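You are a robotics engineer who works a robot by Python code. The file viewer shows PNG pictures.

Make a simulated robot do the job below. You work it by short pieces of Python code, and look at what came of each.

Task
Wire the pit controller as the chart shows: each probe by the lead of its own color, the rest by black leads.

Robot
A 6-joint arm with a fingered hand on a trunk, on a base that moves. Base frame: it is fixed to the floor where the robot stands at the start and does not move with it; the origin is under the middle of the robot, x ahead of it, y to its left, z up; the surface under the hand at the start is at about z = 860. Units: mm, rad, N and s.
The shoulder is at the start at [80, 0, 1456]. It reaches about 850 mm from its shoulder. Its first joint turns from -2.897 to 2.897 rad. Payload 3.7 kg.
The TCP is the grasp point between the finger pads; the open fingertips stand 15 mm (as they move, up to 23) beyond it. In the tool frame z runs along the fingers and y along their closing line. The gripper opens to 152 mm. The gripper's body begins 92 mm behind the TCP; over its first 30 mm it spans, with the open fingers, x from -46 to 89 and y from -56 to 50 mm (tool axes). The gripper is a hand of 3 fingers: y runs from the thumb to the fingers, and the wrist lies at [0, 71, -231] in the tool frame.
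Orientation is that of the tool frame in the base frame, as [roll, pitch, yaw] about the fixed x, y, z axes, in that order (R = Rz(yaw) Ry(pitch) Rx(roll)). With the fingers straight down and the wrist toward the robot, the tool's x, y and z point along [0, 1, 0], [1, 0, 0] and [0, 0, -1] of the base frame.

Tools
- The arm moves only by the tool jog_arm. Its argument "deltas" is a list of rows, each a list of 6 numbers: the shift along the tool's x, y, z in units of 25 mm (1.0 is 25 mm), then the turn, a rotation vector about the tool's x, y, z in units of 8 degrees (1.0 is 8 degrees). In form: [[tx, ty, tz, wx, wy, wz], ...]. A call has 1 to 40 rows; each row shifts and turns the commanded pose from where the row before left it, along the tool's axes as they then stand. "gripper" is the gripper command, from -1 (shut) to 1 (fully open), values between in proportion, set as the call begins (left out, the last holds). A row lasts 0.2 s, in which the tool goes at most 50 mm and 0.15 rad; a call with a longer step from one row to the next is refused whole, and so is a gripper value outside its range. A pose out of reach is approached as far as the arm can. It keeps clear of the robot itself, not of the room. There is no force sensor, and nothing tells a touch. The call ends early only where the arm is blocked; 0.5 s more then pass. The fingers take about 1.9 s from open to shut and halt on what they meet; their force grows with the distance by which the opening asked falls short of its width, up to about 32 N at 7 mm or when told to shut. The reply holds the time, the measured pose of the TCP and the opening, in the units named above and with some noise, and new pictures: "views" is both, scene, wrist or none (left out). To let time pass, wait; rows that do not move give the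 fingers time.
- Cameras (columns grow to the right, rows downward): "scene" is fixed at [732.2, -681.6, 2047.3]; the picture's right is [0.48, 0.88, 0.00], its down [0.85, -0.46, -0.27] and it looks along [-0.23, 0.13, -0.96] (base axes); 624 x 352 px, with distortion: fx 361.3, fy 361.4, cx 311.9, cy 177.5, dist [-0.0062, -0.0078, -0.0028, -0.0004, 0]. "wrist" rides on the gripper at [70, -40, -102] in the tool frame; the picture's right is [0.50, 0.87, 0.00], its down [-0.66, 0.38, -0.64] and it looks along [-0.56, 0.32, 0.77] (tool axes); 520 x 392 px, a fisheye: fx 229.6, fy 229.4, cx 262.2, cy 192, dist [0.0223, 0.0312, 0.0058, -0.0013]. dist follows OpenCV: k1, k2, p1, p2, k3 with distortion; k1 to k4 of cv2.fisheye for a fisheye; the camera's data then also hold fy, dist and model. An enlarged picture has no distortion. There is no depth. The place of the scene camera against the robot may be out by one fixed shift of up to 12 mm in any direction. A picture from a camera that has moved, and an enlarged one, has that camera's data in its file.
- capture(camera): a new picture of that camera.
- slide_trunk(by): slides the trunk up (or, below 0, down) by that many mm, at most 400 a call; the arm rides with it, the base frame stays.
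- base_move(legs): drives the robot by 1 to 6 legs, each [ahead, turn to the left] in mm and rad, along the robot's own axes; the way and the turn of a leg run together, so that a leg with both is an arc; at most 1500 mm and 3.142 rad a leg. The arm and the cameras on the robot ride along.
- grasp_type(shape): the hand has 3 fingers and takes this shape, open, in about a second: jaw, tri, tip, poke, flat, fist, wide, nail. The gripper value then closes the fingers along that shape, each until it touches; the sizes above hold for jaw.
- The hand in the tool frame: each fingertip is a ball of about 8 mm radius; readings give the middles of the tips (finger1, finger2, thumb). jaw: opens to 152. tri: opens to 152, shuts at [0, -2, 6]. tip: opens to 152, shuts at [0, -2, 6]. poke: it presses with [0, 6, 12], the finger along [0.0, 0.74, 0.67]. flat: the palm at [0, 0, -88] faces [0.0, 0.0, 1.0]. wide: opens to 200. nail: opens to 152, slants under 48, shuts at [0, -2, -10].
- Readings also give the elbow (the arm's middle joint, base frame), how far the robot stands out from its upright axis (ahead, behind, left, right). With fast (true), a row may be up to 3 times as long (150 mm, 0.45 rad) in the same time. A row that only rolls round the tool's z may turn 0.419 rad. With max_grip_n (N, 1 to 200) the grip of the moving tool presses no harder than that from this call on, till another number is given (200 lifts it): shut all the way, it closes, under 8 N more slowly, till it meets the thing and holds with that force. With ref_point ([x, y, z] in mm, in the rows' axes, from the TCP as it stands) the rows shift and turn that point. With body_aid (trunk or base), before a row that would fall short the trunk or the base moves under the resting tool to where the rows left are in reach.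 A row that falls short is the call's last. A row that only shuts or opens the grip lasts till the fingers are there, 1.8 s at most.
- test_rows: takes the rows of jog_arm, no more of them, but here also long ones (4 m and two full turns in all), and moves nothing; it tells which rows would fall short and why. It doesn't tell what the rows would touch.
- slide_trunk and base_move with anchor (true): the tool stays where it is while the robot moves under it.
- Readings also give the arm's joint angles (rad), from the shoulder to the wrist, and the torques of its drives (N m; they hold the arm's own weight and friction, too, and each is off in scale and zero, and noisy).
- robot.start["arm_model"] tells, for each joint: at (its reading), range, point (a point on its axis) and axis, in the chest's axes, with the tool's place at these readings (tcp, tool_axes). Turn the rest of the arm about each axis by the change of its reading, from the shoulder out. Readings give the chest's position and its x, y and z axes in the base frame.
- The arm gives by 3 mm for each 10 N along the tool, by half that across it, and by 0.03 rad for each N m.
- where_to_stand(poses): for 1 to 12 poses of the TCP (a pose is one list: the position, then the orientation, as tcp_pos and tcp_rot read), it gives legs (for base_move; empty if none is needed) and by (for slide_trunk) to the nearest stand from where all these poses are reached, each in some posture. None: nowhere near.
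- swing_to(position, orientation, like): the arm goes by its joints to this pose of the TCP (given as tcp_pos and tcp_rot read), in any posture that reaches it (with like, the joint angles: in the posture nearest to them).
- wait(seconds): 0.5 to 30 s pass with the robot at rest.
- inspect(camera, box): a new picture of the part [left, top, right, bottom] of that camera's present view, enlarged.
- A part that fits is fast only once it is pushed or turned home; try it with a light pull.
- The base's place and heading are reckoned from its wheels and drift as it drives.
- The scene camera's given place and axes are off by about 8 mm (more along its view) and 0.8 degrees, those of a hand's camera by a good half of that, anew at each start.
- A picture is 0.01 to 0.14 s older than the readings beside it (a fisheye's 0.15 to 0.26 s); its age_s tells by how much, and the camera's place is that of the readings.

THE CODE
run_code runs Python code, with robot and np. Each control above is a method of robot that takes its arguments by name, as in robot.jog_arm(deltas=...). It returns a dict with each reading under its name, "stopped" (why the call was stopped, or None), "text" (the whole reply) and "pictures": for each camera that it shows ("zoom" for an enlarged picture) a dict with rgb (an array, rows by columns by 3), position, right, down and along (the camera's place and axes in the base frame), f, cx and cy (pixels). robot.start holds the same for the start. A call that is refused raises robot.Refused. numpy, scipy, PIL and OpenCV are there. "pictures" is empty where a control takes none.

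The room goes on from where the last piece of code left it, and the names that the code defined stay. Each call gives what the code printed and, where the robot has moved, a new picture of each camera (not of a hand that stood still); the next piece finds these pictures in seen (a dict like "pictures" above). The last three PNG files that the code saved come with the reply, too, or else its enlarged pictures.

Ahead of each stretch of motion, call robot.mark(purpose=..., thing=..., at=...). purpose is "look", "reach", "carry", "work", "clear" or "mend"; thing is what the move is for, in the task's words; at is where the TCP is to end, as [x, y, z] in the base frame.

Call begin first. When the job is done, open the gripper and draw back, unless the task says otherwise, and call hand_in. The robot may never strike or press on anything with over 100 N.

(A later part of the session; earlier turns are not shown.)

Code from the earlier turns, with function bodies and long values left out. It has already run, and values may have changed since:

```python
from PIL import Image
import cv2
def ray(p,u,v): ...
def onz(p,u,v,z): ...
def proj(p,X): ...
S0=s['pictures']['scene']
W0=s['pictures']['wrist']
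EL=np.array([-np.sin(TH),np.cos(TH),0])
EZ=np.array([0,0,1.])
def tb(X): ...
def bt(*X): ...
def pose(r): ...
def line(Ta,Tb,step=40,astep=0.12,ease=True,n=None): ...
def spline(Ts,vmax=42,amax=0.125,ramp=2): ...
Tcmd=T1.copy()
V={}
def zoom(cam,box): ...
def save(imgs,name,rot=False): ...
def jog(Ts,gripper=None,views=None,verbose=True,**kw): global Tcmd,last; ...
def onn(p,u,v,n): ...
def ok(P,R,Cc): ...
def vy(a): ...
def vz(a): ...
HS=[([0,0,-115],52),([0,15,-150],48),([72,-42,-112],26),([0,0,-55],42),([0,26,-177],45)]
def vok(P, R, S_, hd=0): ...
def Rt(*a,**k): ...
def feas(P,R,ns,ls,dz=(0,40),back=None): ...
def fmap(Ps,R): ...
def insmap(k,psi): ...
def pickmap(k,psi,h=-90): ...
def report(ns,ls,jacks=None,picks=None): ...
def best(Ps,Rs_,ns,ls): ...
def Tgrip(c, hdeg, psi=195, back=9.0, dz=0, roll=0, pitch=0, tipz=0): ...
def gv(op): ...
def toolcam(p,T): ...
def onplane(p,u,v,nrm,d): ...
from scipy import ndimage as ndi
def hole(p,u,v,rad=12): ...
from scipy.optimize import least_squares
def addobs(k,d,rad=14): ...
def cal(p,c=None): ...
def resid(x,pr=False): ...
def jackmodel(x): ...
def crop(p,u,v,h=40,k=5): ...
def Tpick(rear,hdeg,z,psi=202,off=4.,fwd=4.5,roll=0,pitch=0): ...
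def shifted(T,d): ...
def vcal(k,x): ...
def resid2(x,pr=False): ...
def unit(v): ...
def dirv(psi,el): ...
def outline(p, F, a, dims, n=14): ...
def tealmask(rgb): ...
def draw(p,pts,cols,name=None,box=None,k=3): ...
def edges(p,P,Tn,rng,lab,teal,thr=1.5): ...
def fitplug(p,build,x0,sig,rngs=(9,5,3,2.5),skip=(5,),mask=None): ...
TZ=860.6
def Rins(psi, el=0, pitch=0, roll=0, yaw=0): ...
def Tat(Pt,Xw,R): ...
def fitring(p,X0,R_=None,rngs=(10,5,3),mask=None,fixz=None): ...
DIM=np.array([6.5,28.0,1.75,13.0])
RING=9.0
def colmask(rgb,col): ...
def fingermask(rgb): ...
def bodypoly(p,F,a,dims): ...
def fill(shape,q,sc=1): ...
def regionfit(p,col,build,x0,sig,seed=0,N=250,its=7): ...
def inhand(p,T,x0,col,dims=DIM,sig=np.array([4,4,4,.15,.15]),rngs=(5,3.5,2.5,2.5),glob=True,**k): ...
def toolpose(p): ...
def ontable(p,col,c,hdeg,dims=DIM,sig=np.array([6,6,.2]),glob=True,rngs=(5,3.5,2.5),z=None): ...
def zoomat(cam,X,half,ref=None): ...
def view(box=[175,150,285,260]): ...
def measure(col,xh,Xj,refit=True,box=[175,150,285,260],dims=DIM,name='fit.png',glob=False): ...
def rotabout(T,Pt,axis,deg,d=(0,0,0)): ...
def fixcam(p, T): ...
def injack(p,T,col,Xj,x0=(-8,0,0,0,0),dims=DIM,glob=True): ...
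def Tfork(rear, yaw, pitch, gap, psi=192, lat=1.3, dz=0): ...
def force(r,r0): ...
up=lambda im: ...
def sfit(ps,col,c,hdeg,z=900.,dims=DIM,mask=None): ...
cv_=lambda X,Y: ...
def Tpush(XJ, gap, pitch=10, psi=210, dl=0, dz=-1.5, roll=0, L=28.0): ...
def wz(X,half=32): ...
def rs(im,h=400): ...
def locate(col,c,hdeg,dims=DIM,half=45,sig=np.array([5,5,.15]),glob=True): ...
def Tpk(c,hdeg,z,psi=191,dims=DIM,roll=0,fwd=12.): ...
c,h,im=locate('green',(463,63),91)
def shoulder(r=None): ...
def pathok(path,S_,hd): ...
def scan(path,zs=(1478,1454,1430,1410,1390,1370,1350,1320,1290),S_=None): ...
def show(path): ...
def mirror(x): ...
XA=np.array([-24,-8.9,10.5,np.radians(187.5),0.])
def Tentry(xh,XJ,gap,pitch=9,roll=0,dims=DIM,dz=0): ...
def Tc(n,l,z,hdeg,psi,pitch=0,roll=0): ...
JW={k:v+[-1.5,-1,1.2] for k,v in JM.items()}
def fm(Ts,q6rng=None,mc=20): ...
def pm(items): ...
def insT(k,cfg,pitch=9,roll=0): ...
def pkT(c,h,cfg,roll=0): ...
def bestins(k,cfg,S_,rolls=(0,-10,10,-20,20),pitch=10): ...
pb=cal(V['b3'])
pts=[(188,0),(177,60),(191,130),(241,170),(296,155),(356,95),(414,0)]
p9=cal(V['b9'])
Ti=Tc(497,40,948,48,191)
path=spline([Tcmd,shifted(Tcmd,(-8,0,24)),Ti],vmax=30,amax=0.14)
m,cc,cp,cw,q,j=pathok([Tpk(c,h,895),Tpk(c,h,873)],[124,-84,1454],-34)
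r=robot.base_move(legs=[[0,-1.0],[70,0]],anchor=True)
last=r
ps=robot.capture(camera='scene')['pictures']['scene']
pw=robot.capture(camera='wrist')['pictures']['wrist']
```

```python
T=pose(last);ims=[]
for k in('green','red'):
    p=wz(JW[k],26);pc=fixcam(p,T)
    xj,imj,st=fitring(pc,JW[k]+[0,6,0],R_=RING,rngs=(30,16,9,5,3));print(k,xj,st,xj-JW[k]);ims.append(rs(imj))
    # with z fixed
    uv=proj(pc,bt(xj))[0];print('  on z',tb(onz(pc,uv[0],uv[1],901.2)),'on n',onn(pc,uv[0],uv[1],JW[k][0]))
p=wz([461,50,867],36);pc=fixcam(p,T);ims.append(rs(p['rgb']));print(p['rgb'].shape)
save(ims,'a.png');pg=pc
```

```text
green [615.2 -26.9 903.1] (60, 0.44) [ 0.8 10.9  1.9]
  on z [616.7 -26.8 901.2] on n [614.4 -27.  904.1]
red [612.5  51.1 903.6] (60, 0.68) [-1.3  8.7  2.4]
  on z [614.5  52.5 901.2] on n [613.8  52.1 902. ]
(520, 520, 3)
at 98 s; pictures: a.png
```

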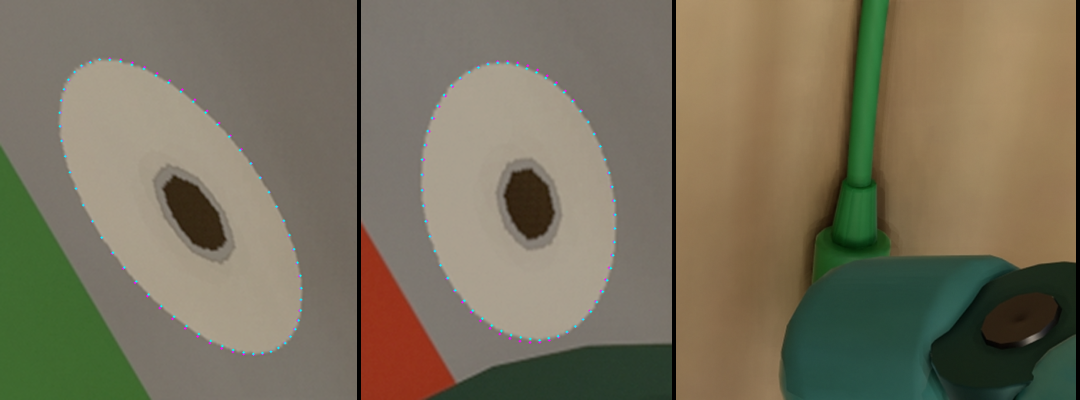

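```python
OFF=np.array([1.0,10.5,0])
print(tb(onz(pg,230,312,867.1)),tb(onz(pg,240,240,866)))
Tcmd=pose(last)
rear=tb(onz(pg,230,312,867.1));c=rear[:2]+[0.3,14];h=89
path=spline([Tcmd,Tpk(c,h,915),Tpk(c,h,895)]);show(path)
# the rest of this lead's motion, for a check
XJ=JW['green']+OFF
xa=np.array(XA,float);print(xa)
for hd_ in (89,60,30,0,-20):
    T=Tc(265,330,925,hd_,187.5);print(hd_,end=' ');show([T])
show([Tentry(xa,XJ,10)]);show([Tpush(XJ,10)])
```

```text
[462.2  54.9 867.1] [462.   45.4 866. ]
rows 9 margin 0.17 at 7 chart 305 probes 119 wall 360 jump 0.12 q end [-1.05, -0.02, -0.0, 1.77, -0.21, -1.08, -2.82]
[-24.   -8.9  10.5   3.3   0. ]
89 rows 1 margin 0.48 at 0 chart 426 probes 385 wall 564 jump 0.00 q end [-1.99, 0.34, 0.0, 1.4, -0.67, -1.53, -1.9]
60 rows 1 margin 0.21 at 0 chart 444 probes 410 wall 588 jump 0.00 q end [-1.99, 0.46, 0.0, 1.21, -0.7, -1.8, -1.46]
30 rows 1 margin -0.00 at 0 chart 455 probes 438 wall 588 jump 0.00 q end [-1.96, 0.58, 0.0, 0.99, -0.57, -2.01, -0.99]
0 rows 1 margin -0.12 at 0 chart 461 probes 438 wall 588 jump 0.00 q end [-1.9, 0.68, 0.0, 0.8, -0.29, -2.13, -0.47]
-20 rows 1 margin -0.15 at 0 chart 461 probes 438 wall 573 jump 0.00 q end [-1.85, 0.72, 0.0, 0.74, -0.07, -2.15, -0.11]
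rows 1 margin 0.37 at 0 chart 293 probes 61 wall 305 jump 0.00 q end [-0.91, 0.36, 0.0, 1.28, -0.73, -1.63, -1.37]
rows 1 margin 0.62 at 0 chart 275 probes 65 wall 308 jump 0.00 q end [-0.9, 0.25, 0.0, 1.43, -0.75, -1.39, -1.7]
at 98 s; pictures: none, as the robot has not moved
```

```python
robot.mark(purpose='reach',thing='green lead, left plug',at=[float(v) for v in Tpk(c,h,873)[:3,3]])
r=jog(path,gripper=gv(36),max_grip_n=5)
c,h,im=locate('green',c,h);save([im],'a.png')
```

```text
stopped None | tcp(t) [457.7  59.7 894.8] err(t) [-0.8  1.  -0.2] roterr deg [ 0.1 -0.1  0.1] open 35.4 t 100.2
green centre [462.5  70.2] heading 91.3 (50, 0.27) (region [462.8  69.2] 90.7 )
at 100 s; pictures: scene, wrist, a.png
```

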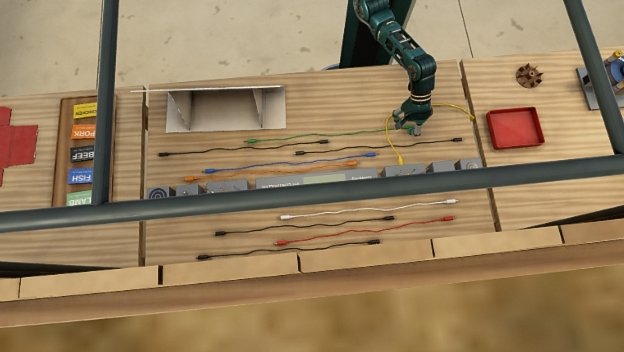

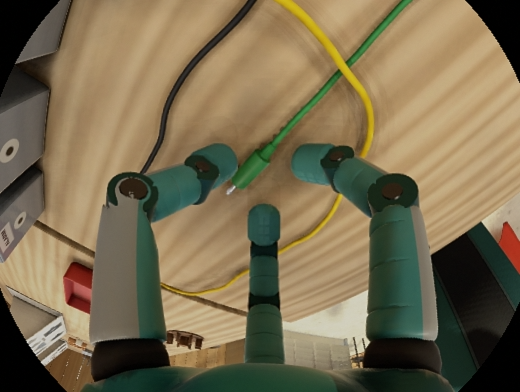

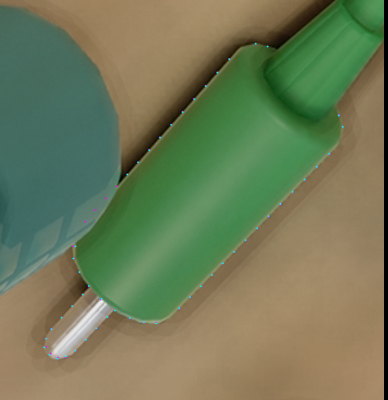

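```python
def land(c,h,psi=191,dims=DIM,roll=0,z=873,fwd=12.):
    err=tb(pose(last)[:3,3]-Tcmd[:3,3]);err[2]=0
    Tl=shifted(Tpk(c,h,z,psi,dims=dims,roll=roll,fwd=fwd),-0.5*err)
    path=[shifted(Tl,(0,0,d)) for d in (12,4,0)]
    return jog(path)
def pinch(lifts=(0,4,10,18,24),N=5):
    jog([Tcmd.copy()],gripper=-1,max_grip_n=N,verbose=False)
    global last
    last=robot.wait(seconds=0.5);print('shut',last['opening'])
    T0=Tcmd.copy();return jog([shifted(T0,(0,0,d)) for d in lifts])
r=land(c,h)
r=pinch()
p,T=view();xh,im=inhand(p,pose(last) if False else T,XA,'green');save([p['rgb'],rs(im,520)],'a.png');print(last['fingertips'])
```

```text
stopped None | tcp(t) [458.4  59.8 873.6] err(t) [-1.   0.4  0.6] roterr deg [ 0.1 -0.1 -0.2] open 35.7 t 101.1
shut 14.0
stopped None | tcp(t) [458.6  59.4 897.1] err(t) [-0.7  0.   0.1] roterr deg [ 0.2 -0.1 -0.3] open 13.3 t 103.8
region [-15.5 -10.9   4.1] [196.3  -5.1] | front [-16.3 -10.    6.5] psi 202.7 el -19.7 tip [-27.6 -14.7   2.1] (12, 0.38)
[[10.8, 6.6, 4.1], [-11.1, 5.8, 4.7], [-0.1, -15.2, 6.8]]
at 104 s; pictures: scene, wrist, a.png
```

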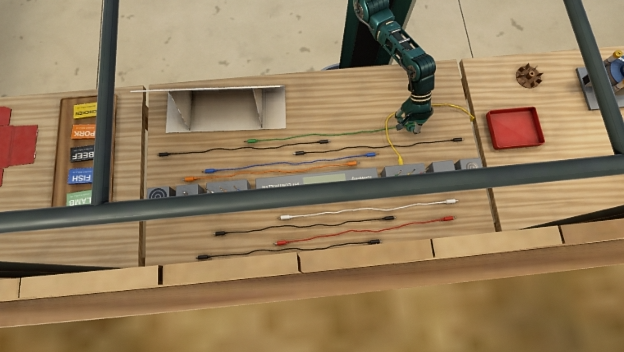

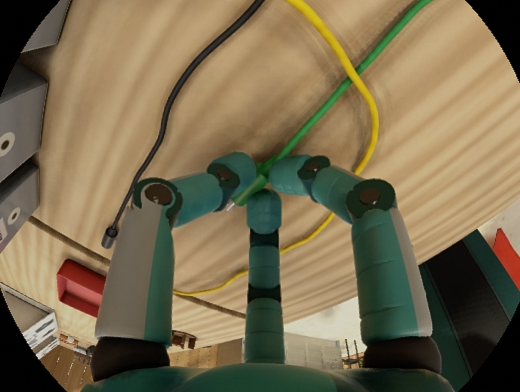

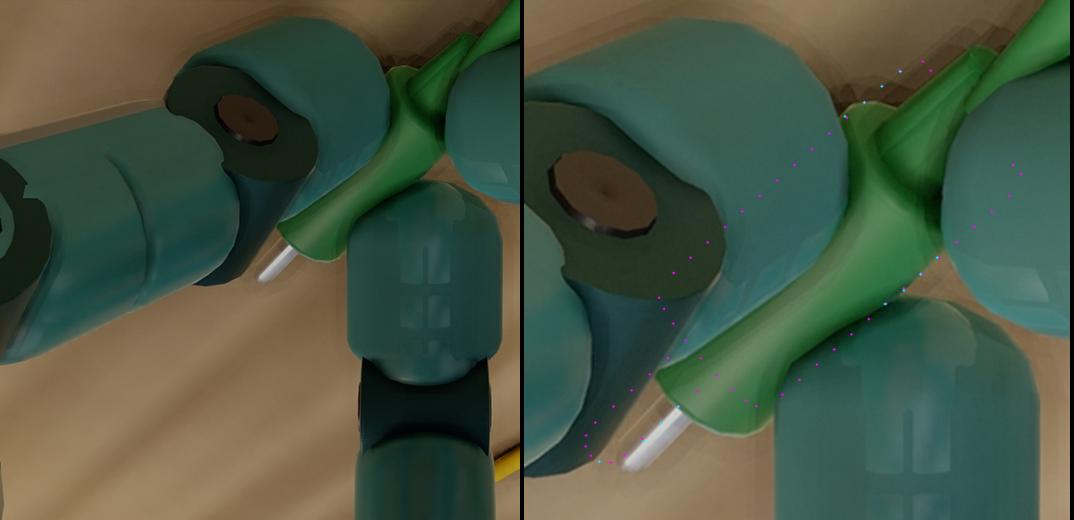

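```python
hsv=cv2.cvtColor(p['rgb'],cv2.COLOR_RGB2HSV)
for (u,v) in [(380,170),(410,130),(310,240),(300,60),(430,270),(490,130),(270,250),(200,100),(440,70),(345,205),(350,190)]: print((u,v),p['rgb'][v,u],hsv[v,u]*[2,1,1])
save([p['rgb'],np.repeat((colmask(p['rgb'],'green')*255)[...,None],3,2),np.repeat((fingermask(p['rgb'])*255)[...,None],3,2)],'a.png');_=robot.capture(camera='scene')
```

```text
(380, 170) [57 97 56] [118 108  97]
(410, 130) [ 60 106  60] [120 111 106]
(310, 240) [ 74 105  68] [110  90 105]
(300, 60) [36 67 56] [158 118  67]
(430, 270) [48 83 79] [174 108  83]
(490, 130) [41 81 72] [166 126  81]
(270, 250) [117  95  65] [ 34 113 117]
(200, 100) [22 34 21] [116  98  34]
(440, 70) [20 74 25] [126 186  74]
(345, 205) [ 68 104  65] [116  96 104]
(350, 190) [67 94 59] [106  95  94]
at 104 s; pictures: a.png
```

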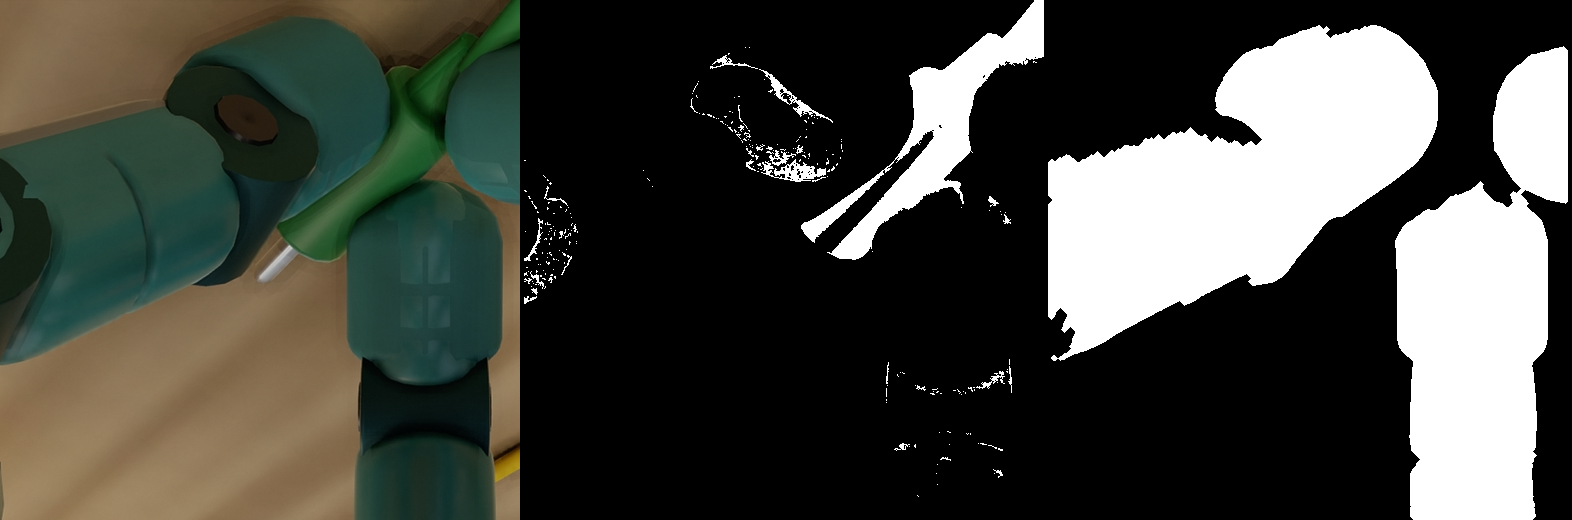

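```python
_colmask0=colmask
def colmask(rgb,col):
    if col=='green':
        hsv=cv2.cvtColor(cv2.GaussianBlur(rgb,(0,0),0.7),cv2.COLOR_RGB2HSV).astype(int);H,S_,V_=hsv[...,0]*2,hsv[...,1],hsv[...,2]
        return ndi.binary_opening((H>88)&(H<138)&(((S_>70)&(V_>58))|((S_>150)&(V_>25))),iterations=1)
    return _colmask0(rgb,col)
p,T=view([195,135,305,245]);xh,im=inhand(p,T,XA,'green');xh2,im2=inhand(p,T,XA,'green',glob=False,rngs=(9,5,3,2.5))
save([p['rgb'],rs(im,520),rs(im2,520)],'a.png')
```

```text
region [-23.2  -7.9  11.8] [191.7  -4.3] | front [-23.   -8.3  11.1] psi 191.9 el -2.4 tip [-35.7 -11.   10.6] (13, 0.24)
region [-24.   -8.9  10.5] [187.5   0. ] | front [-22.7  -8.9  11.2] psi 191.4 el 0.7 tip [-35.4 -11.4  11.4] (15, 0.64)
at 104 s; pictures: a.png
```

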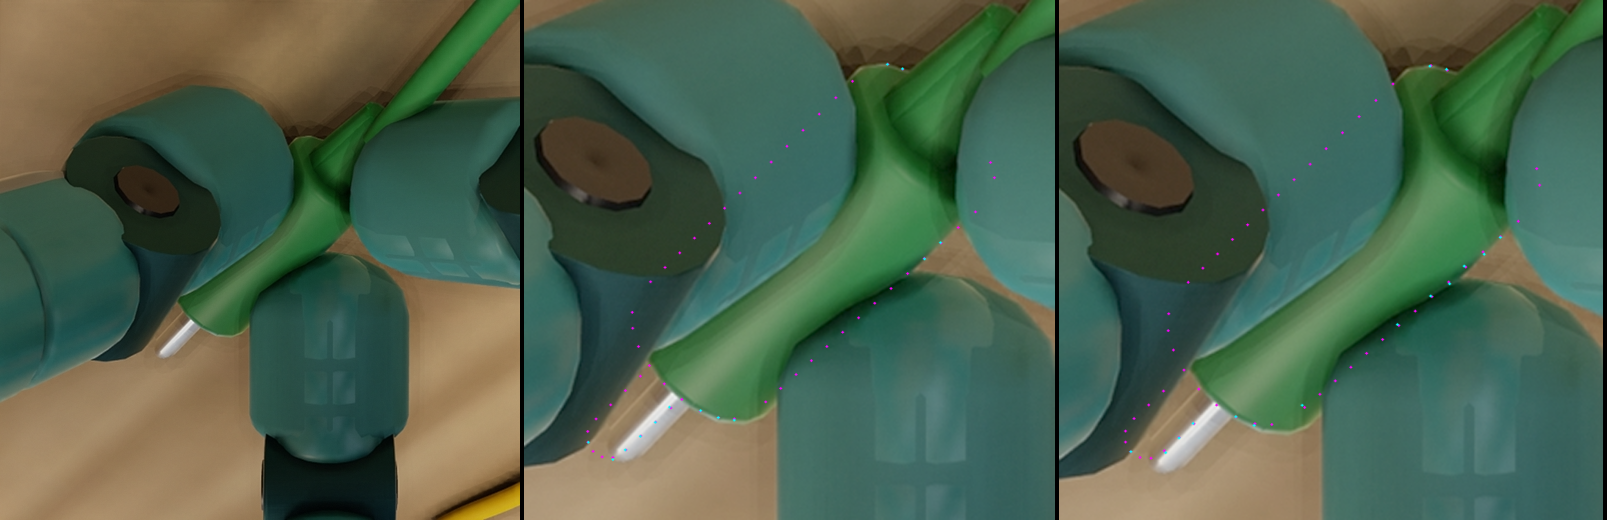

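```python
xg=xh.copy()
way=[Tcmd,Tc(440,110,922,91,191),Tc(350,250,930,98,191),Tc(255,355,930,98,191)]
path=spline(way,vmax=36);print(show(path))
XJ=JW['green']+OFF
way2=[path[-1],Tc(350,290,975,62,191),Tc(470,150,975,25,191,pitch=4),shifted(Tentry(xg,XJ,45),(0,8,22)),Tentry(xg,XJ,14)]
path2=spline(way2,vmax=38);print(show(path2))
robot.mark(purpose='carry',thing='green lead, left plug',at=[float(v) for v in Tentry(xg,XJ,-3)[:3,3]])
r=jog(path)
z=zoom('scene',[230,70,520,190]);save([rs(z['rgb'],520)],'a.png')
```

```text
rows 13 margin 0.15 at 0 chart 307 probes 122 wall 366 jump 0.10 q end [-2.01, 0.37, 0.0, 1.38, -0.62, -1.41, -2.06]
True
rows 19 margin 0.13 at 11 chart 283 probes 59 wall 303 jump 0.12 q end [-0.9, 0.36, 0.0, 1.28, -0.73, -1.61, -1.47]
True
stopped None | tcp(t) [253.2 355.7 929.4] err(t) [-1.8  0.7 -0.6] roterr deg [ 0.1 -0.1  0.1] open 13.2 t 107.0
at 107 s; pictures: scene, wrist, a.png
```

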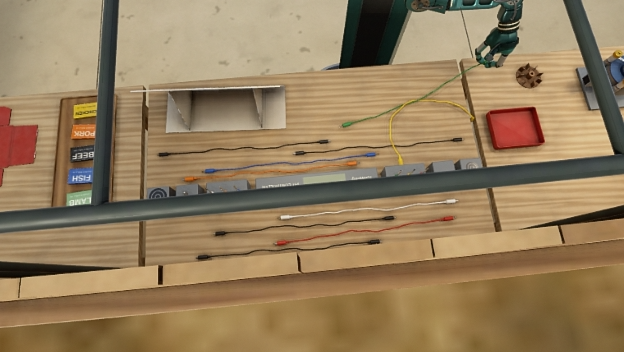

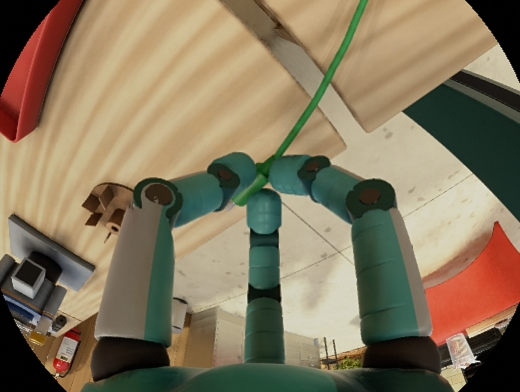

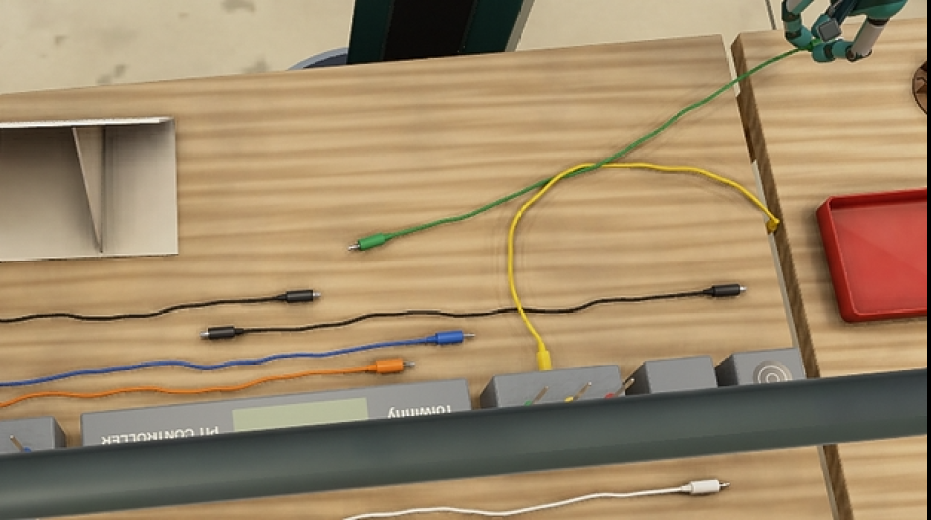

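```python
z1=zoom('scene',[380,85,450,125]);z2=zoom('scene',[445,98,498,128]);save([rs(z1['rgb'],400),rs(z2['rgb'],400)],'a.png')
def sloc(col,c,h,half=14,dims=DIM,off=(2,13)):
    # plug on the table from the scene camera; c is the centre in the table frame
    c=np.array(c,float)-off
    p=zoomat('scene',[c[0],c[1],867],half);z=TZ+dims[0]
    bd=lambda x:(bt(x[0],x[1],z)+bt(dirv(x[2],0))*dims[1]/2,bt(dirv(x[2],0)),dims)
    sig=np.array([10,10,.3]);x1=regionfit(p,col,bd,[c[0],c[1],np.radians(h)],sig,N=200,its=8)
    x,im,st=fitplug(p,bd,x1,sig,rngs=(5,3,2.5),skip=(1,4))
    print(col,'scene centre',x[:2]+off,'heading %.1f'%np.degrees(x[2]),st,'(region',x1[:2]+off,round(np.degrees(x1[2]),1),')')
    return x[:2]+off,np.degrees(x[2]),rs(im,300)
def spx(u,v,z=867,off=(2,13)): return tb(onz(S0,u,v,z))[:2]+off
g=spx(347,125);print(g);_=sloc('green',g,-78)
```

```text
[ 439.  -154.3]
green scene centre [ 436.6 -154.1] heading -76.9 (36, 0.26) (region [ 436.4 -154.3] -77.0 )
at 107 s; pictures: a.png
```

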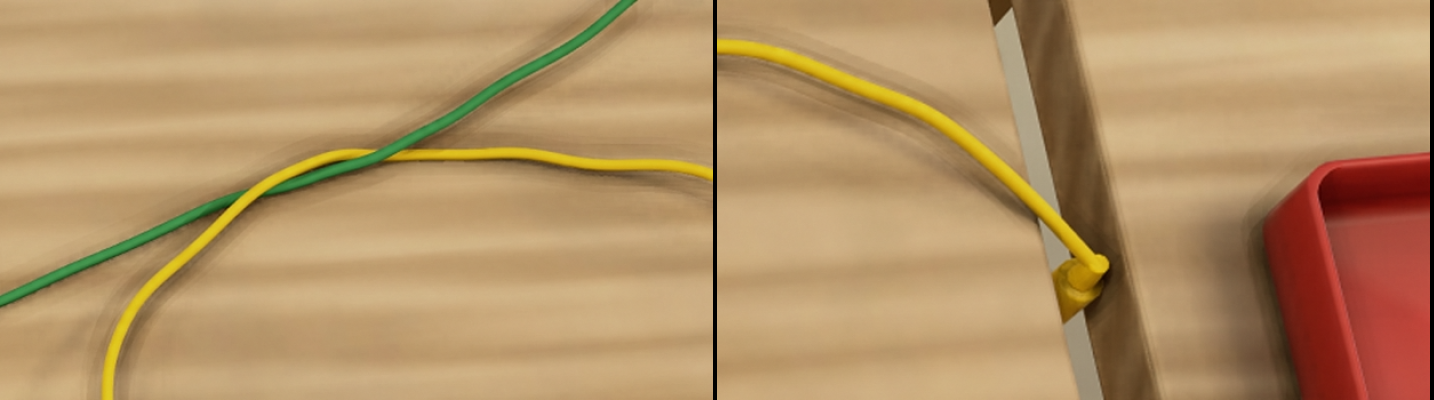

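```python
XJ=JW['green']+OFF
way2=[Tcmd,Tc(350,290,975,62,191),Tc(470,150,975,25,191,pitch=4),shifted(Tentry(xg,XJ,45),(0,8,22)),Tentry(xg,XJ,12)]
path2=spline(way2,vmax=38);assert show(path2)
r=jog(path2)
m=measure('green',xg,XJ,glob=True)
```

```text
rows 19 margin 0.13 at 11 chart 282 probes 57 wall 301 jump 0.12 q end [-0.9, 0.37, 0.0, 1.27, -0.73, -1.61, -1.47]
stopped None | tcp(t) [565.9 -21.8 907. ] err(t) [0.6 2.1 1.4] roterr deg [ 0.1 -0.  -0.2] open 12.8 t 111.1
region [-22.7  -8.3  11.2] [190.4  -2.6] | front [-23.3  -7.6  11.5] psi 188.3 el 0.1 tip [-36.2  -9.5  11.5] (18, 0.21)
jack [ 18782406.6   8106103.9 -13328202.7] (44, 0.16) tip-jack [-18781802.2  -8106128.7  13329101.2] plug yaw 3.6 pitch 6.5
at 111 s; pictures: scene, wrist, fit.png
```

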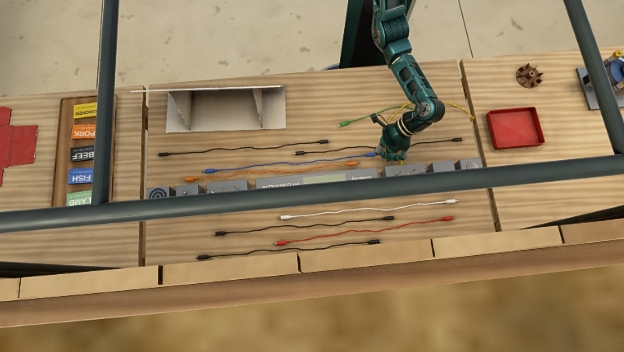

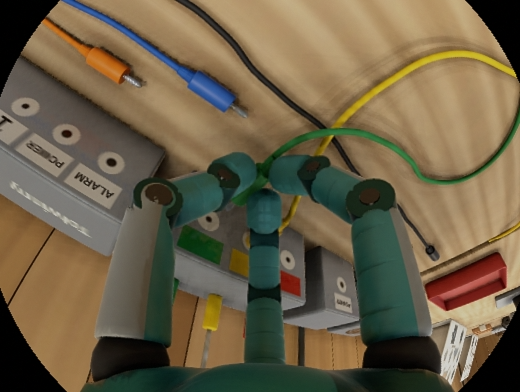

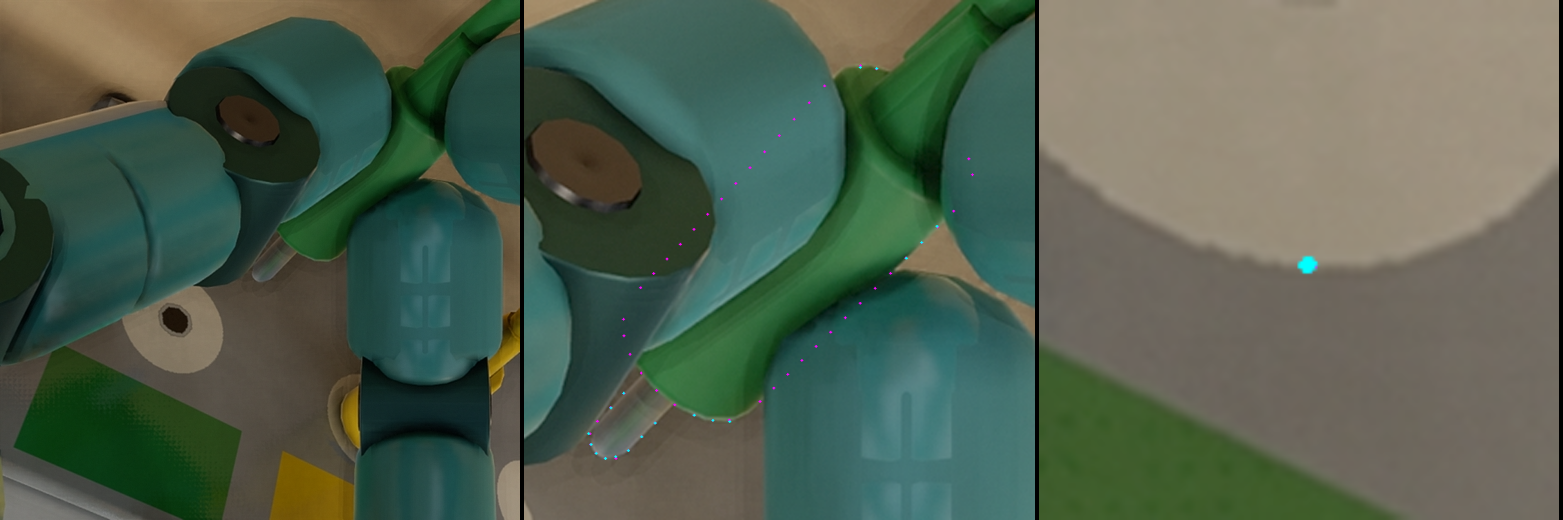

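```python
def fitring2(p,X0,mask=None,span=9,sig=np.array([3.,6,4])):
    rgb=p['rgb'];Lm=ndi.gaussian_filter(cv2.cvtColor(rgb,cv2.COLOR_RGB2LAB)[...,0].astype(float),1.2)
    bad=ndi.binary_dilation(ndi.binary_opening(tealmask(rgb),iterations=2),iterations=5)
    if mask is not None: bad=bad|mask
    th=np.linspace(0,2*np.pi,60,endpoint=False);U=np.outer(np.cos(th),EL)+np.outer(np.sin(th),EZ);Tn=np.outer(-np.sin(th),EL)+np.outer(np.cos(th),EZ)
    H_,W_=Lm.shape;best=(-1e9,None);X0=np.array(X0,float)
    def samp(uv):
        u=np.round(uv[:,0]).astype(int);v=np.round(uv[:,1]).astype(int);ok=(u>=0)&(u<W_)&(v>=0)&(v<H_);u=np.clip(u,0,W_-1);v=np.clip(v,0,H_-1)
        return Lm[v,u],ok&~bad[v,u]
    for dl in np.arange(-span,span+.1,0.6):
        for dz in np.arange(-span,span+.1,0.6):
            Cn=bt(X0+[0,dl,dz]);a,oa=samp(proj(p,Cn+(RING-1)*U));b,ob=samp(proj(p,Cn+(RING+1)*U))
            sc=np.clip(a-b,-25,25)[oa&ob].sum()
            if sc>best[0]: best=(sc,X0+[0,dl,dz])
    x=best[1].copy()
    lab=cv2.cvtColor(rgb,cv2.COLOR_RGB2LAB).astype(float)*[0.7,.3,.3];lab=ndi.gaussian_filter(lab,(0.9,0.9,0))
    bd=lambda y:bt(y)+RING*U
    for rng in (7,4,3):
        E,nr,g=edges(p,bd(x),Tn,rng,lab,bad,thr=2)
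        so=least_squares(lambda y:np.r_[((proj(p,bd(y))-E)*nr).sum(1)[g],0.5*(y-X0)/sig],x,loss='cauchy',f_scale=0.2*rng);x=so.x
    return x,draw(p,[proj(p,bd(x)),E[g]],[(255,0,255),(0,255,255)]),(int(g.sum()),round(float(np.median(np.abs(so.fun[:-3]))),2))
BOX={'A':[175,150,285,260],'B':[241,150,351,260]}
def measure(col,xh,Xj,refit=True,cfg='A',dims=DIM,name='fit.png',glob=False,box=None):
    p=zoom('wrist',BOX[cfg] if box is None else box);T=pose(last);pc=fixcam(p,T);pt=toolcam(pc,T);ims=[]
    fm=ndi.binary_dilation(fingermask(p['rgb'])&~colmask(p['rgb'],col),iterations=3)
    if refit:
        bd=lambda x:(x[:3],dirv(x[3],x[4]),dims);sig=np.array([2,2,2,.06,.04])
        x1=regionfit(pt,col,bd,xh,sig) if glob else np.array(xh)
        x,im,st=fitplug(pt,bd,x1,sig,rngs=(5,3.5,2.5,2.5),mask=fm);ims.append(im)
        print('front',x[:3],'psi %.1f el %.1f'%tuple(np.degrees(x[3:5])),'tip',x[:3]+dirv(*x[3:5])*dims[3],st)
    else: x=np.array(xh)
    b,rl,pn=bodypoly(pt,x[:3],dirv(*x[3:5]),dims)
    mk_=ndi.binary_dilation((fill(fm.shape,b)|fill(fm.shape,pn))>0,iterations=7)|fm
    xj,imj,st=fitring2(pc,Xj,mask=mk_);ims.append(imj)
    a=tb(T[:3,:3]@dirv(*x[3:5]));tw=tb(T[:3,:3]@x[:3]+T[:3,3])+a*dims[3]
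    print('jack',xj,st,'tip-jack',tw-xj,'plug yaw %.1f pitch %.1f'%(np.degrees(np.arctan2(a[1],a[0])),np.degrees(np.arcsin(a[2]))))
    save([p['rgb']]+[cv2.resize(i,None,fx=520/i.shape[0],fy=520/i.shape[0]) for i in ims],name)
    return dict(p=p,T=T,x=x,xj=xj,rel=tw-xj,a=a)
m=measure('green',m['x'],XJ)
```

```text
front [-23.4  -7.6  11.6] psi 188.3 el 0.2 tip [-36.3  -9.5  11.6] (18, 0.22)
jack [620.  -28.2 902.1] (36, 0.24) tip-jack [-15.5   4.5  -2.3] plug yaw 3.4 pitch 6.4
at 111 s; pictures: fit.png
```

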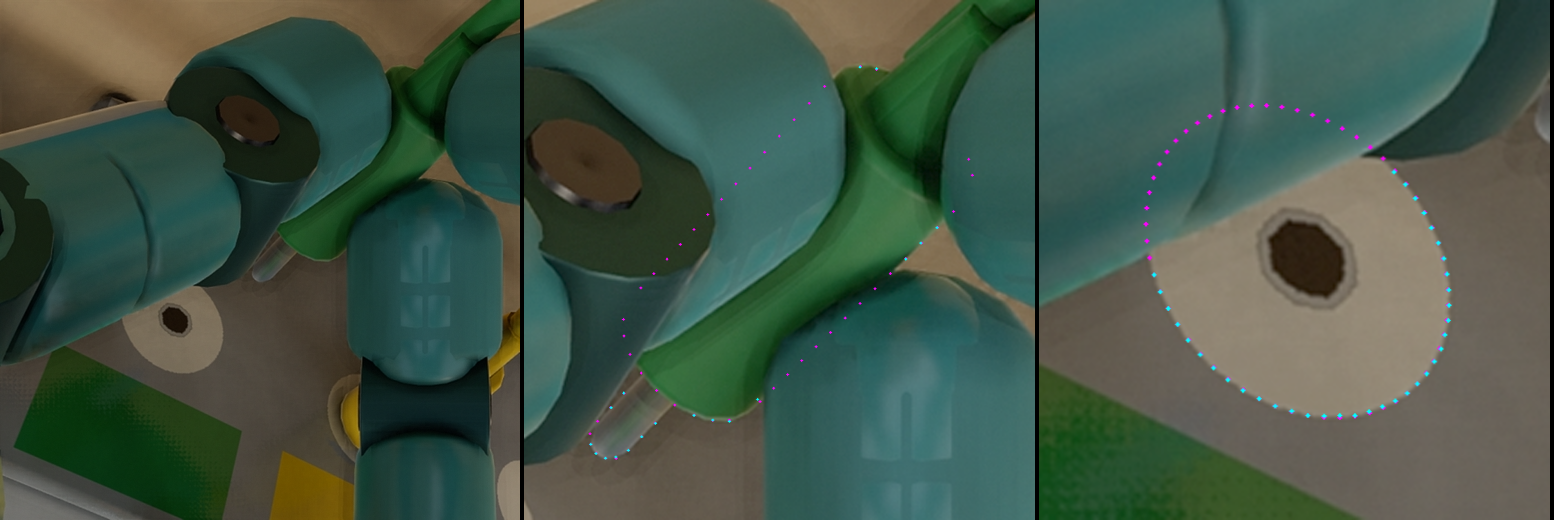

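```python
def err_(): return tb(pose(last)[:3,3]-Tcmd[:3,3])
def toward(m,gap,k=0.6,pitch=9,roll=0,dims=DIM,d=(0,0,0),step=7):
    Tt=shifted(Tentry(m['x'],m['xj'],gap,pitch,roll,dims),np.array(d)-k*err_())
    return jog(line(Tcmd,Tt,step=step,astep=0.06))
r=toward(m,3.5)
m2=measure('green',m['x'],m['xj'])
```

```text
stopped None | tcp(t) [578.  -23.6 907.2] err(t) [0.4 1.7 1. ] roterr deg [-0.1 -0.1  0.1] open 12.8 t 111.8
front [-23.4  -7.6  11.5] psi 188.4 el 0.2 tip [-36.2  -9.5  11.6] (17, 0.19)
jack [617.8 -28.3 903.5] (33, 0.22) tip-jack [-1.3  0.7 -1.7] plug yaw 0.1 pitch 9.1
at 112 s; pictures: scene, wrist, fit.png
```

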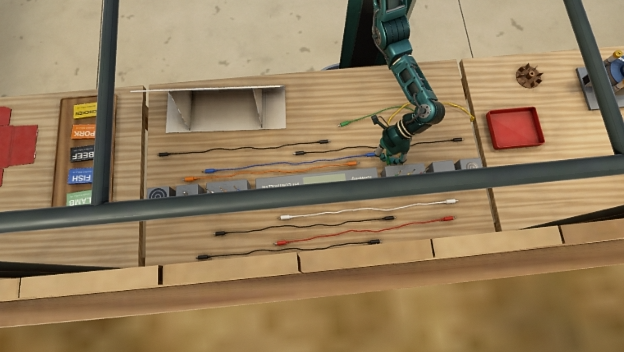

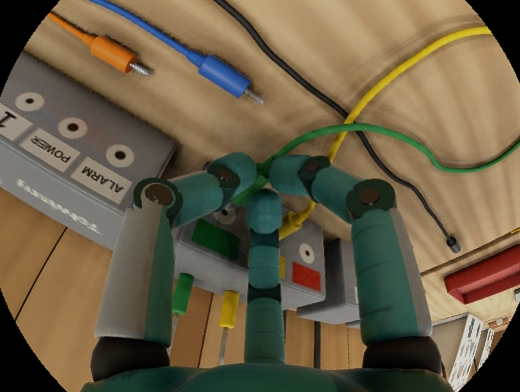

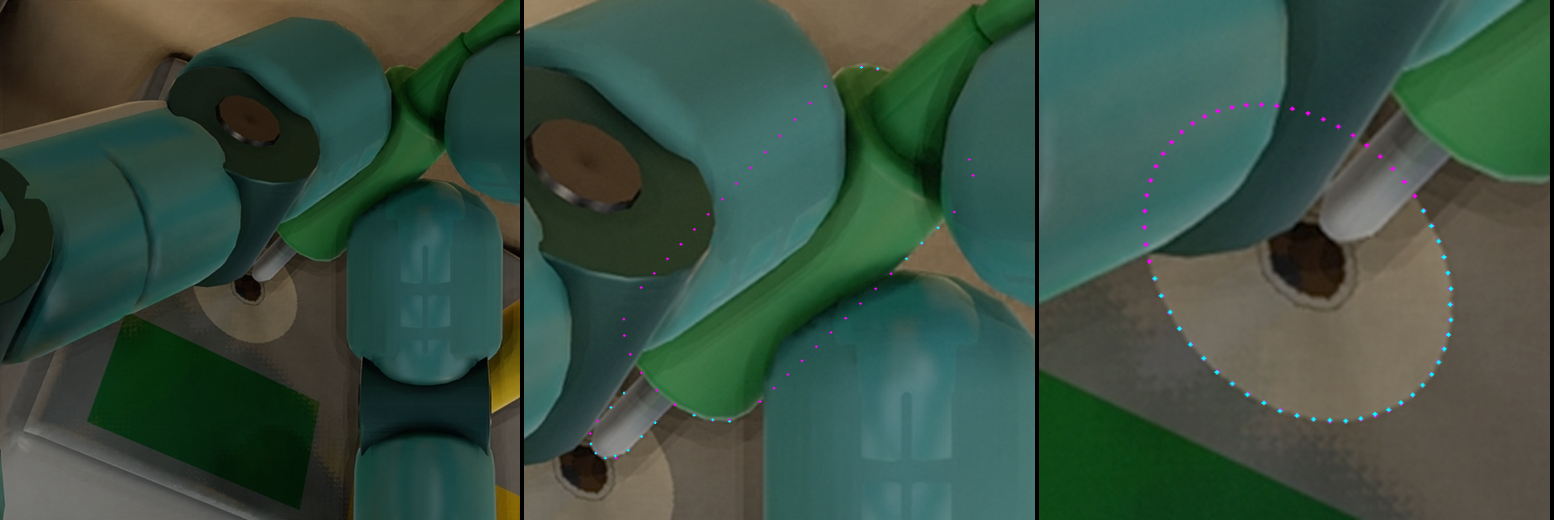

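```python
robot.mark(purpose='work',thing='green plug into the green probe',at=[float(v) for v in shifted(Tcmd,(6,0,0))[:3,3]])
T0=Tcmd.copy();r=jog([shifted(T0,d) for d in((1.2,-0.7,0.7),(3.5,-0.7,0.9),(6.3,-0.7,1.0))])
m3=measure('green',m2['x'],[619,-28.25,902.8])
```

```text
stopped None | tcp(t) [582.4 -23.5 908.1] err(t) [-1.4  2.5  0.9] roterr deg [ 0.  -0.   0.1] open 12.6 t 112.9
front [-23.2  -7.   12.1] psi 187.6 el -0.5 tip [-36.1  -8.7  12. ] (16, 0.16)
jack [614.4 -28.5 904.3] (17, 0.17) tip-jack [ 6.4  1.5 -2.1] plug yaw 0.7 pitch 9.7
at 113 s; pictures: scene, wrist, fit.png
```

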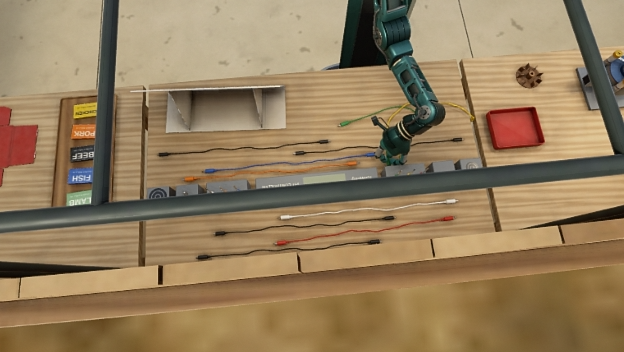

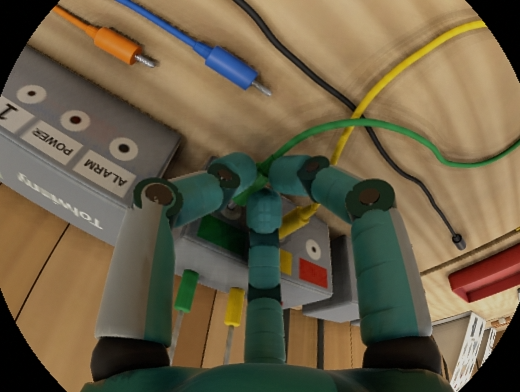

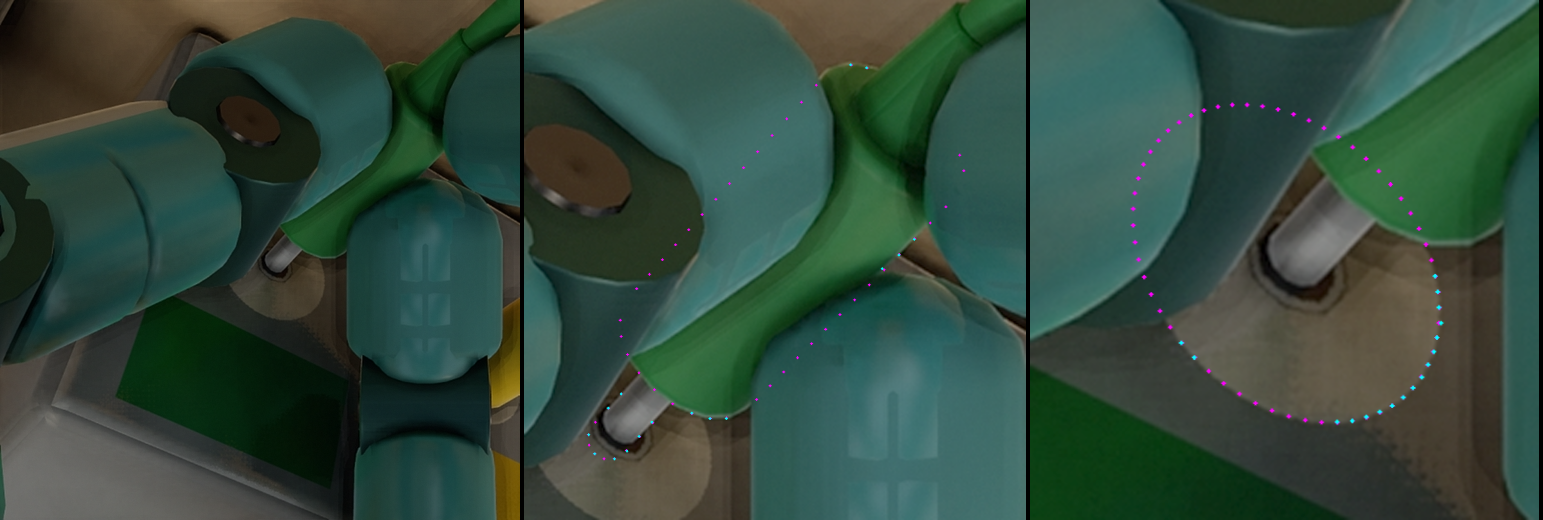

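```python
XJ=np.array([617.3,-27.3,901.8])
print('pins',tb(Tpush(XJ,11,dz=-12)[:3,3]))
jog([Tcmd.copy()],gripper=gv(28))
path=spline([Tcmd,Tpush(XJ,7,psi=200,dz=-5),Tpush(XJ,11,dz=-12)],vmax=10,amax=0.12,ramp=1);show(path)
r=jog(path)
p=zoom('wrist',[190,135,320,265]);T=pose(last);x,xj,ims=injack(p,T,'green',XJ,x0=(-9,0,-2,0,0.2));save([p['rgb']]+ims[:1],'a.png');print(last['fingertips'])
```

```text
pins [565.1 -27.3 894.5]
stopped None | tcp(t) [577.7 -26.5 907. ] err(t) [-6.1 -0.5 -0.2] roterr deg [-0.1 -0.1  0.1] open 27.7 t 114.4
rows 5 margin 0.44 at 0 chart 278 probes 48 wall 292 jump 0.07 q end [-0.89, 0.27, 0.0, 1.37, -0.75, -1.35, -1.67]
stopped None | tcp(t) [565.7 -26.4 896.5] err(t) [0.6 0.9 2. ] roterr deg [ 0.3 -0.2  0. ] open 26.4 t 115.9
jack [614.8 -29.1 903.8] (29, 0.24) front-jack [-10.1  -7.1  -2.5] tip-jack [ 1.5 -3.6  2.3] yaw 16.8 pitch 21.3 (4, 0.02)
[[18.9, 11.1, 6.6], [-17.7, 11.4, 6.5], [0.5, -22.4, 6.4]]
at 116 s; pictures: scene, wrist, a.png
```

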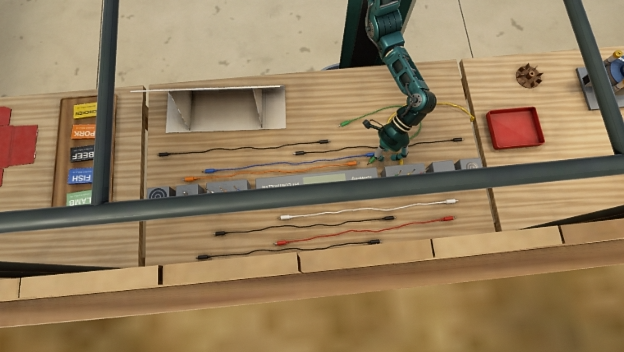

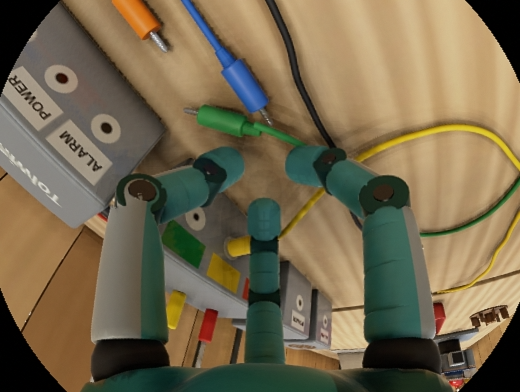

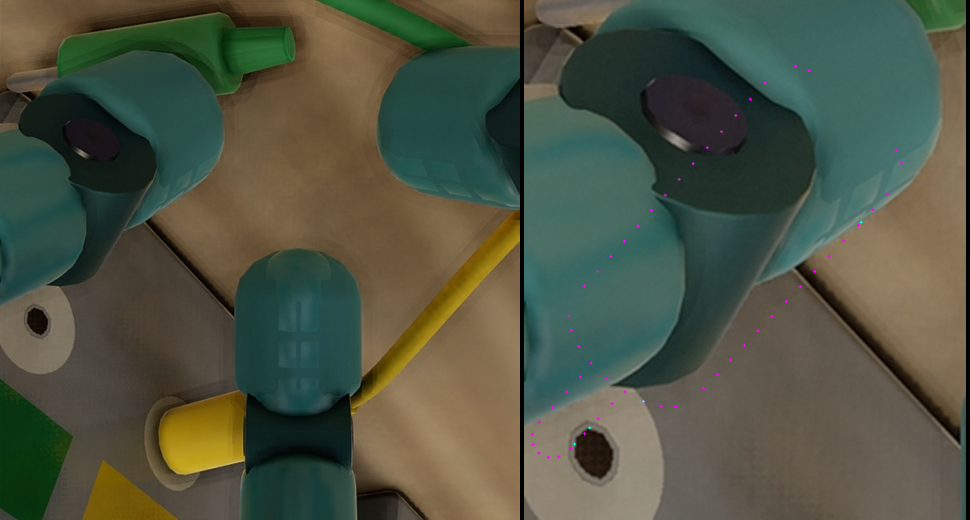

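```python
z1=zoom('wrist',[130,20,330,220]);z2=zoom('scene',[325,105,445,175]);save([z1['rgb'],rs(z2['rgb'],520)],'a.png')
pw=fixcam(robot.capture(camera='wrist')['pictures']['wrist'],pose(last))
for nm,(u,v) in dict(gfront=(199,115),grear=(244,125),bfront=(259,106),brear=(232,68),ofront=(152,30)).items(): print(nm,tb(onz(pw,u,v,867.1)))
print(HS)
```

```text
gfront [590.4 -74.7 867.1]
grear [569.1 -55.6 867.1]
bfront [554.7 -62.2 867.1]
brear [555.9 -88.2 867.1]
ofront [ 581.3 -131.1  867.1]
[([0, 0, -115], 52), ([0, 15, -150], 48), ([72, -42, -112], 26), ([0, 0, -55], 42), ([0, 26, -177], 45)]
at 116 s; pictures: a.png
```

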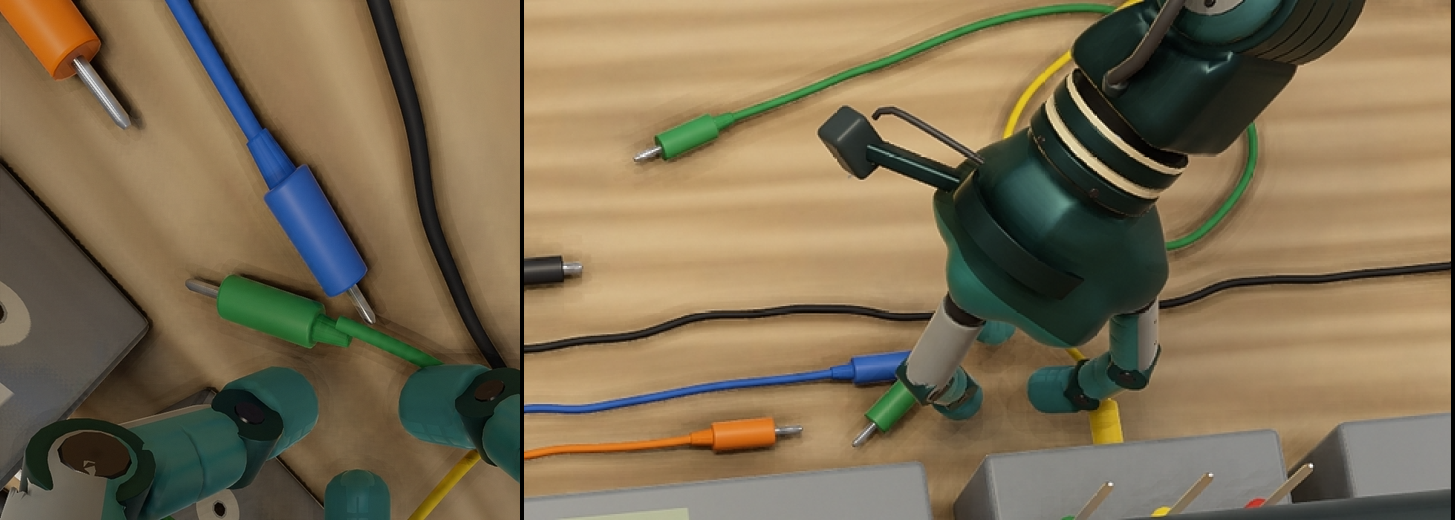

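```python
pt0=toolcam(fixcam(W0,np.eye(4)),np.eye(4))
def onx(p,u,v,x):
    d=ray(p,u,v);o=np.array(p['position']);return o+d*(x-o[0])/d[0]
for nm,(u,v) in {'DIP13':(175+248*110/520,150+119*110/520),'PIP13':(155,196),'DIP26':(190+92*130/520,135+140*130/520),'PIP26':(141,191),'DIP35':(404/2,338/2),'PIP35':(271/2,377/2)}.items():
    print(nm,[np.round(onx(pt0,u,v,x),1).tolist() for x in (7,8.5,10)])
# box edge from the pictures
pw=fixcam(robot.capture(camera='wrist')['pictures']['wrist'],pose(last))
z=zoom('wrist',[140,190,340,390]);save([z['rgb'],m3['p']['rgb']],'a.png');zc=fixcam(z,pose(last))
print(V if len(str(V))<600 else 'V long')
```

```text
DIP13 [[7.0, -25.5, -11.7], [8.5, -25.9, -13.8], [10.0, -26.3, -15.9]]
PIP13 [[7.0, -50.5, -41.2], [8.5, -50.3, -42.5], [10.0, -50.2, -43.9]]
DIP26 [[7.0, -32.8, -12.6], [8.5, -33.0, -14.7], [10.0, -33.3, -16.7]]
PIP26 [[7.0, -55.9, -41.6], [8.5, -55.5, -43.0], [10.0, -55.2, -44.3]]
DIP35 [[7.0, -37.7, -15.3], [8.5, -37.8, -17.3], [10.0, -37.9, -19.3]]
PIP35 [[7.0, -58.1, -41.5], [8.5, -57.7, -42.9], [10.0, -57.3, -44.3]]
V long
at 116 s; pictures: a.png
```

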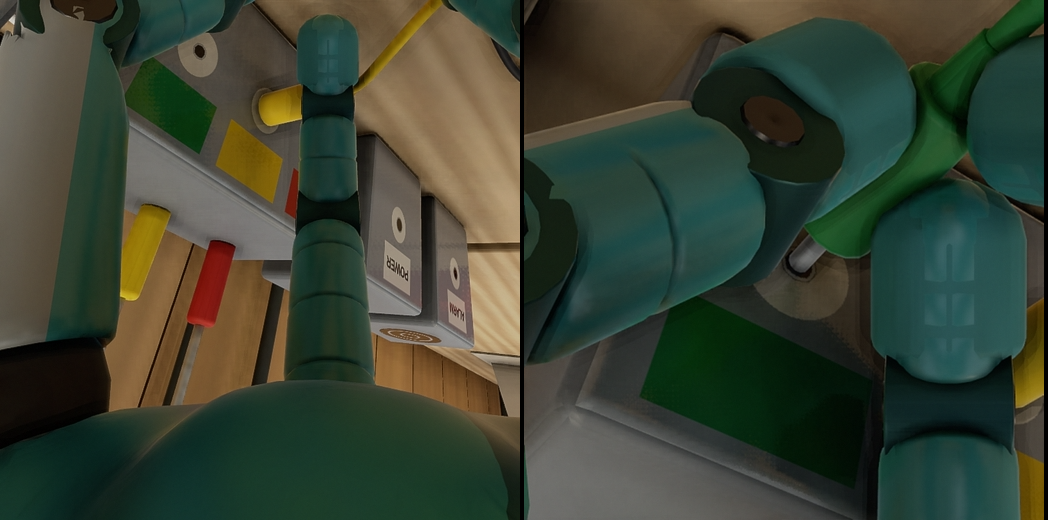

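```python
z1=zoom('wrist',[270,80,520,330]);z2=zoom('scene',[355,90,480,160]);save([z1['rgb'],rs(z2['rgb'],520)],'a.png')
c1=fixcam(z1,pose(last));print(z2['rgb'].shape)
z3=zoom('wrist',[225,95,325,195]);c3=fixcam(z3,pose(last));save([z3['rgb']],'b.png')
```

```text
(350, 624, 3)
at 116 s; pictures: a.png, b.png
```

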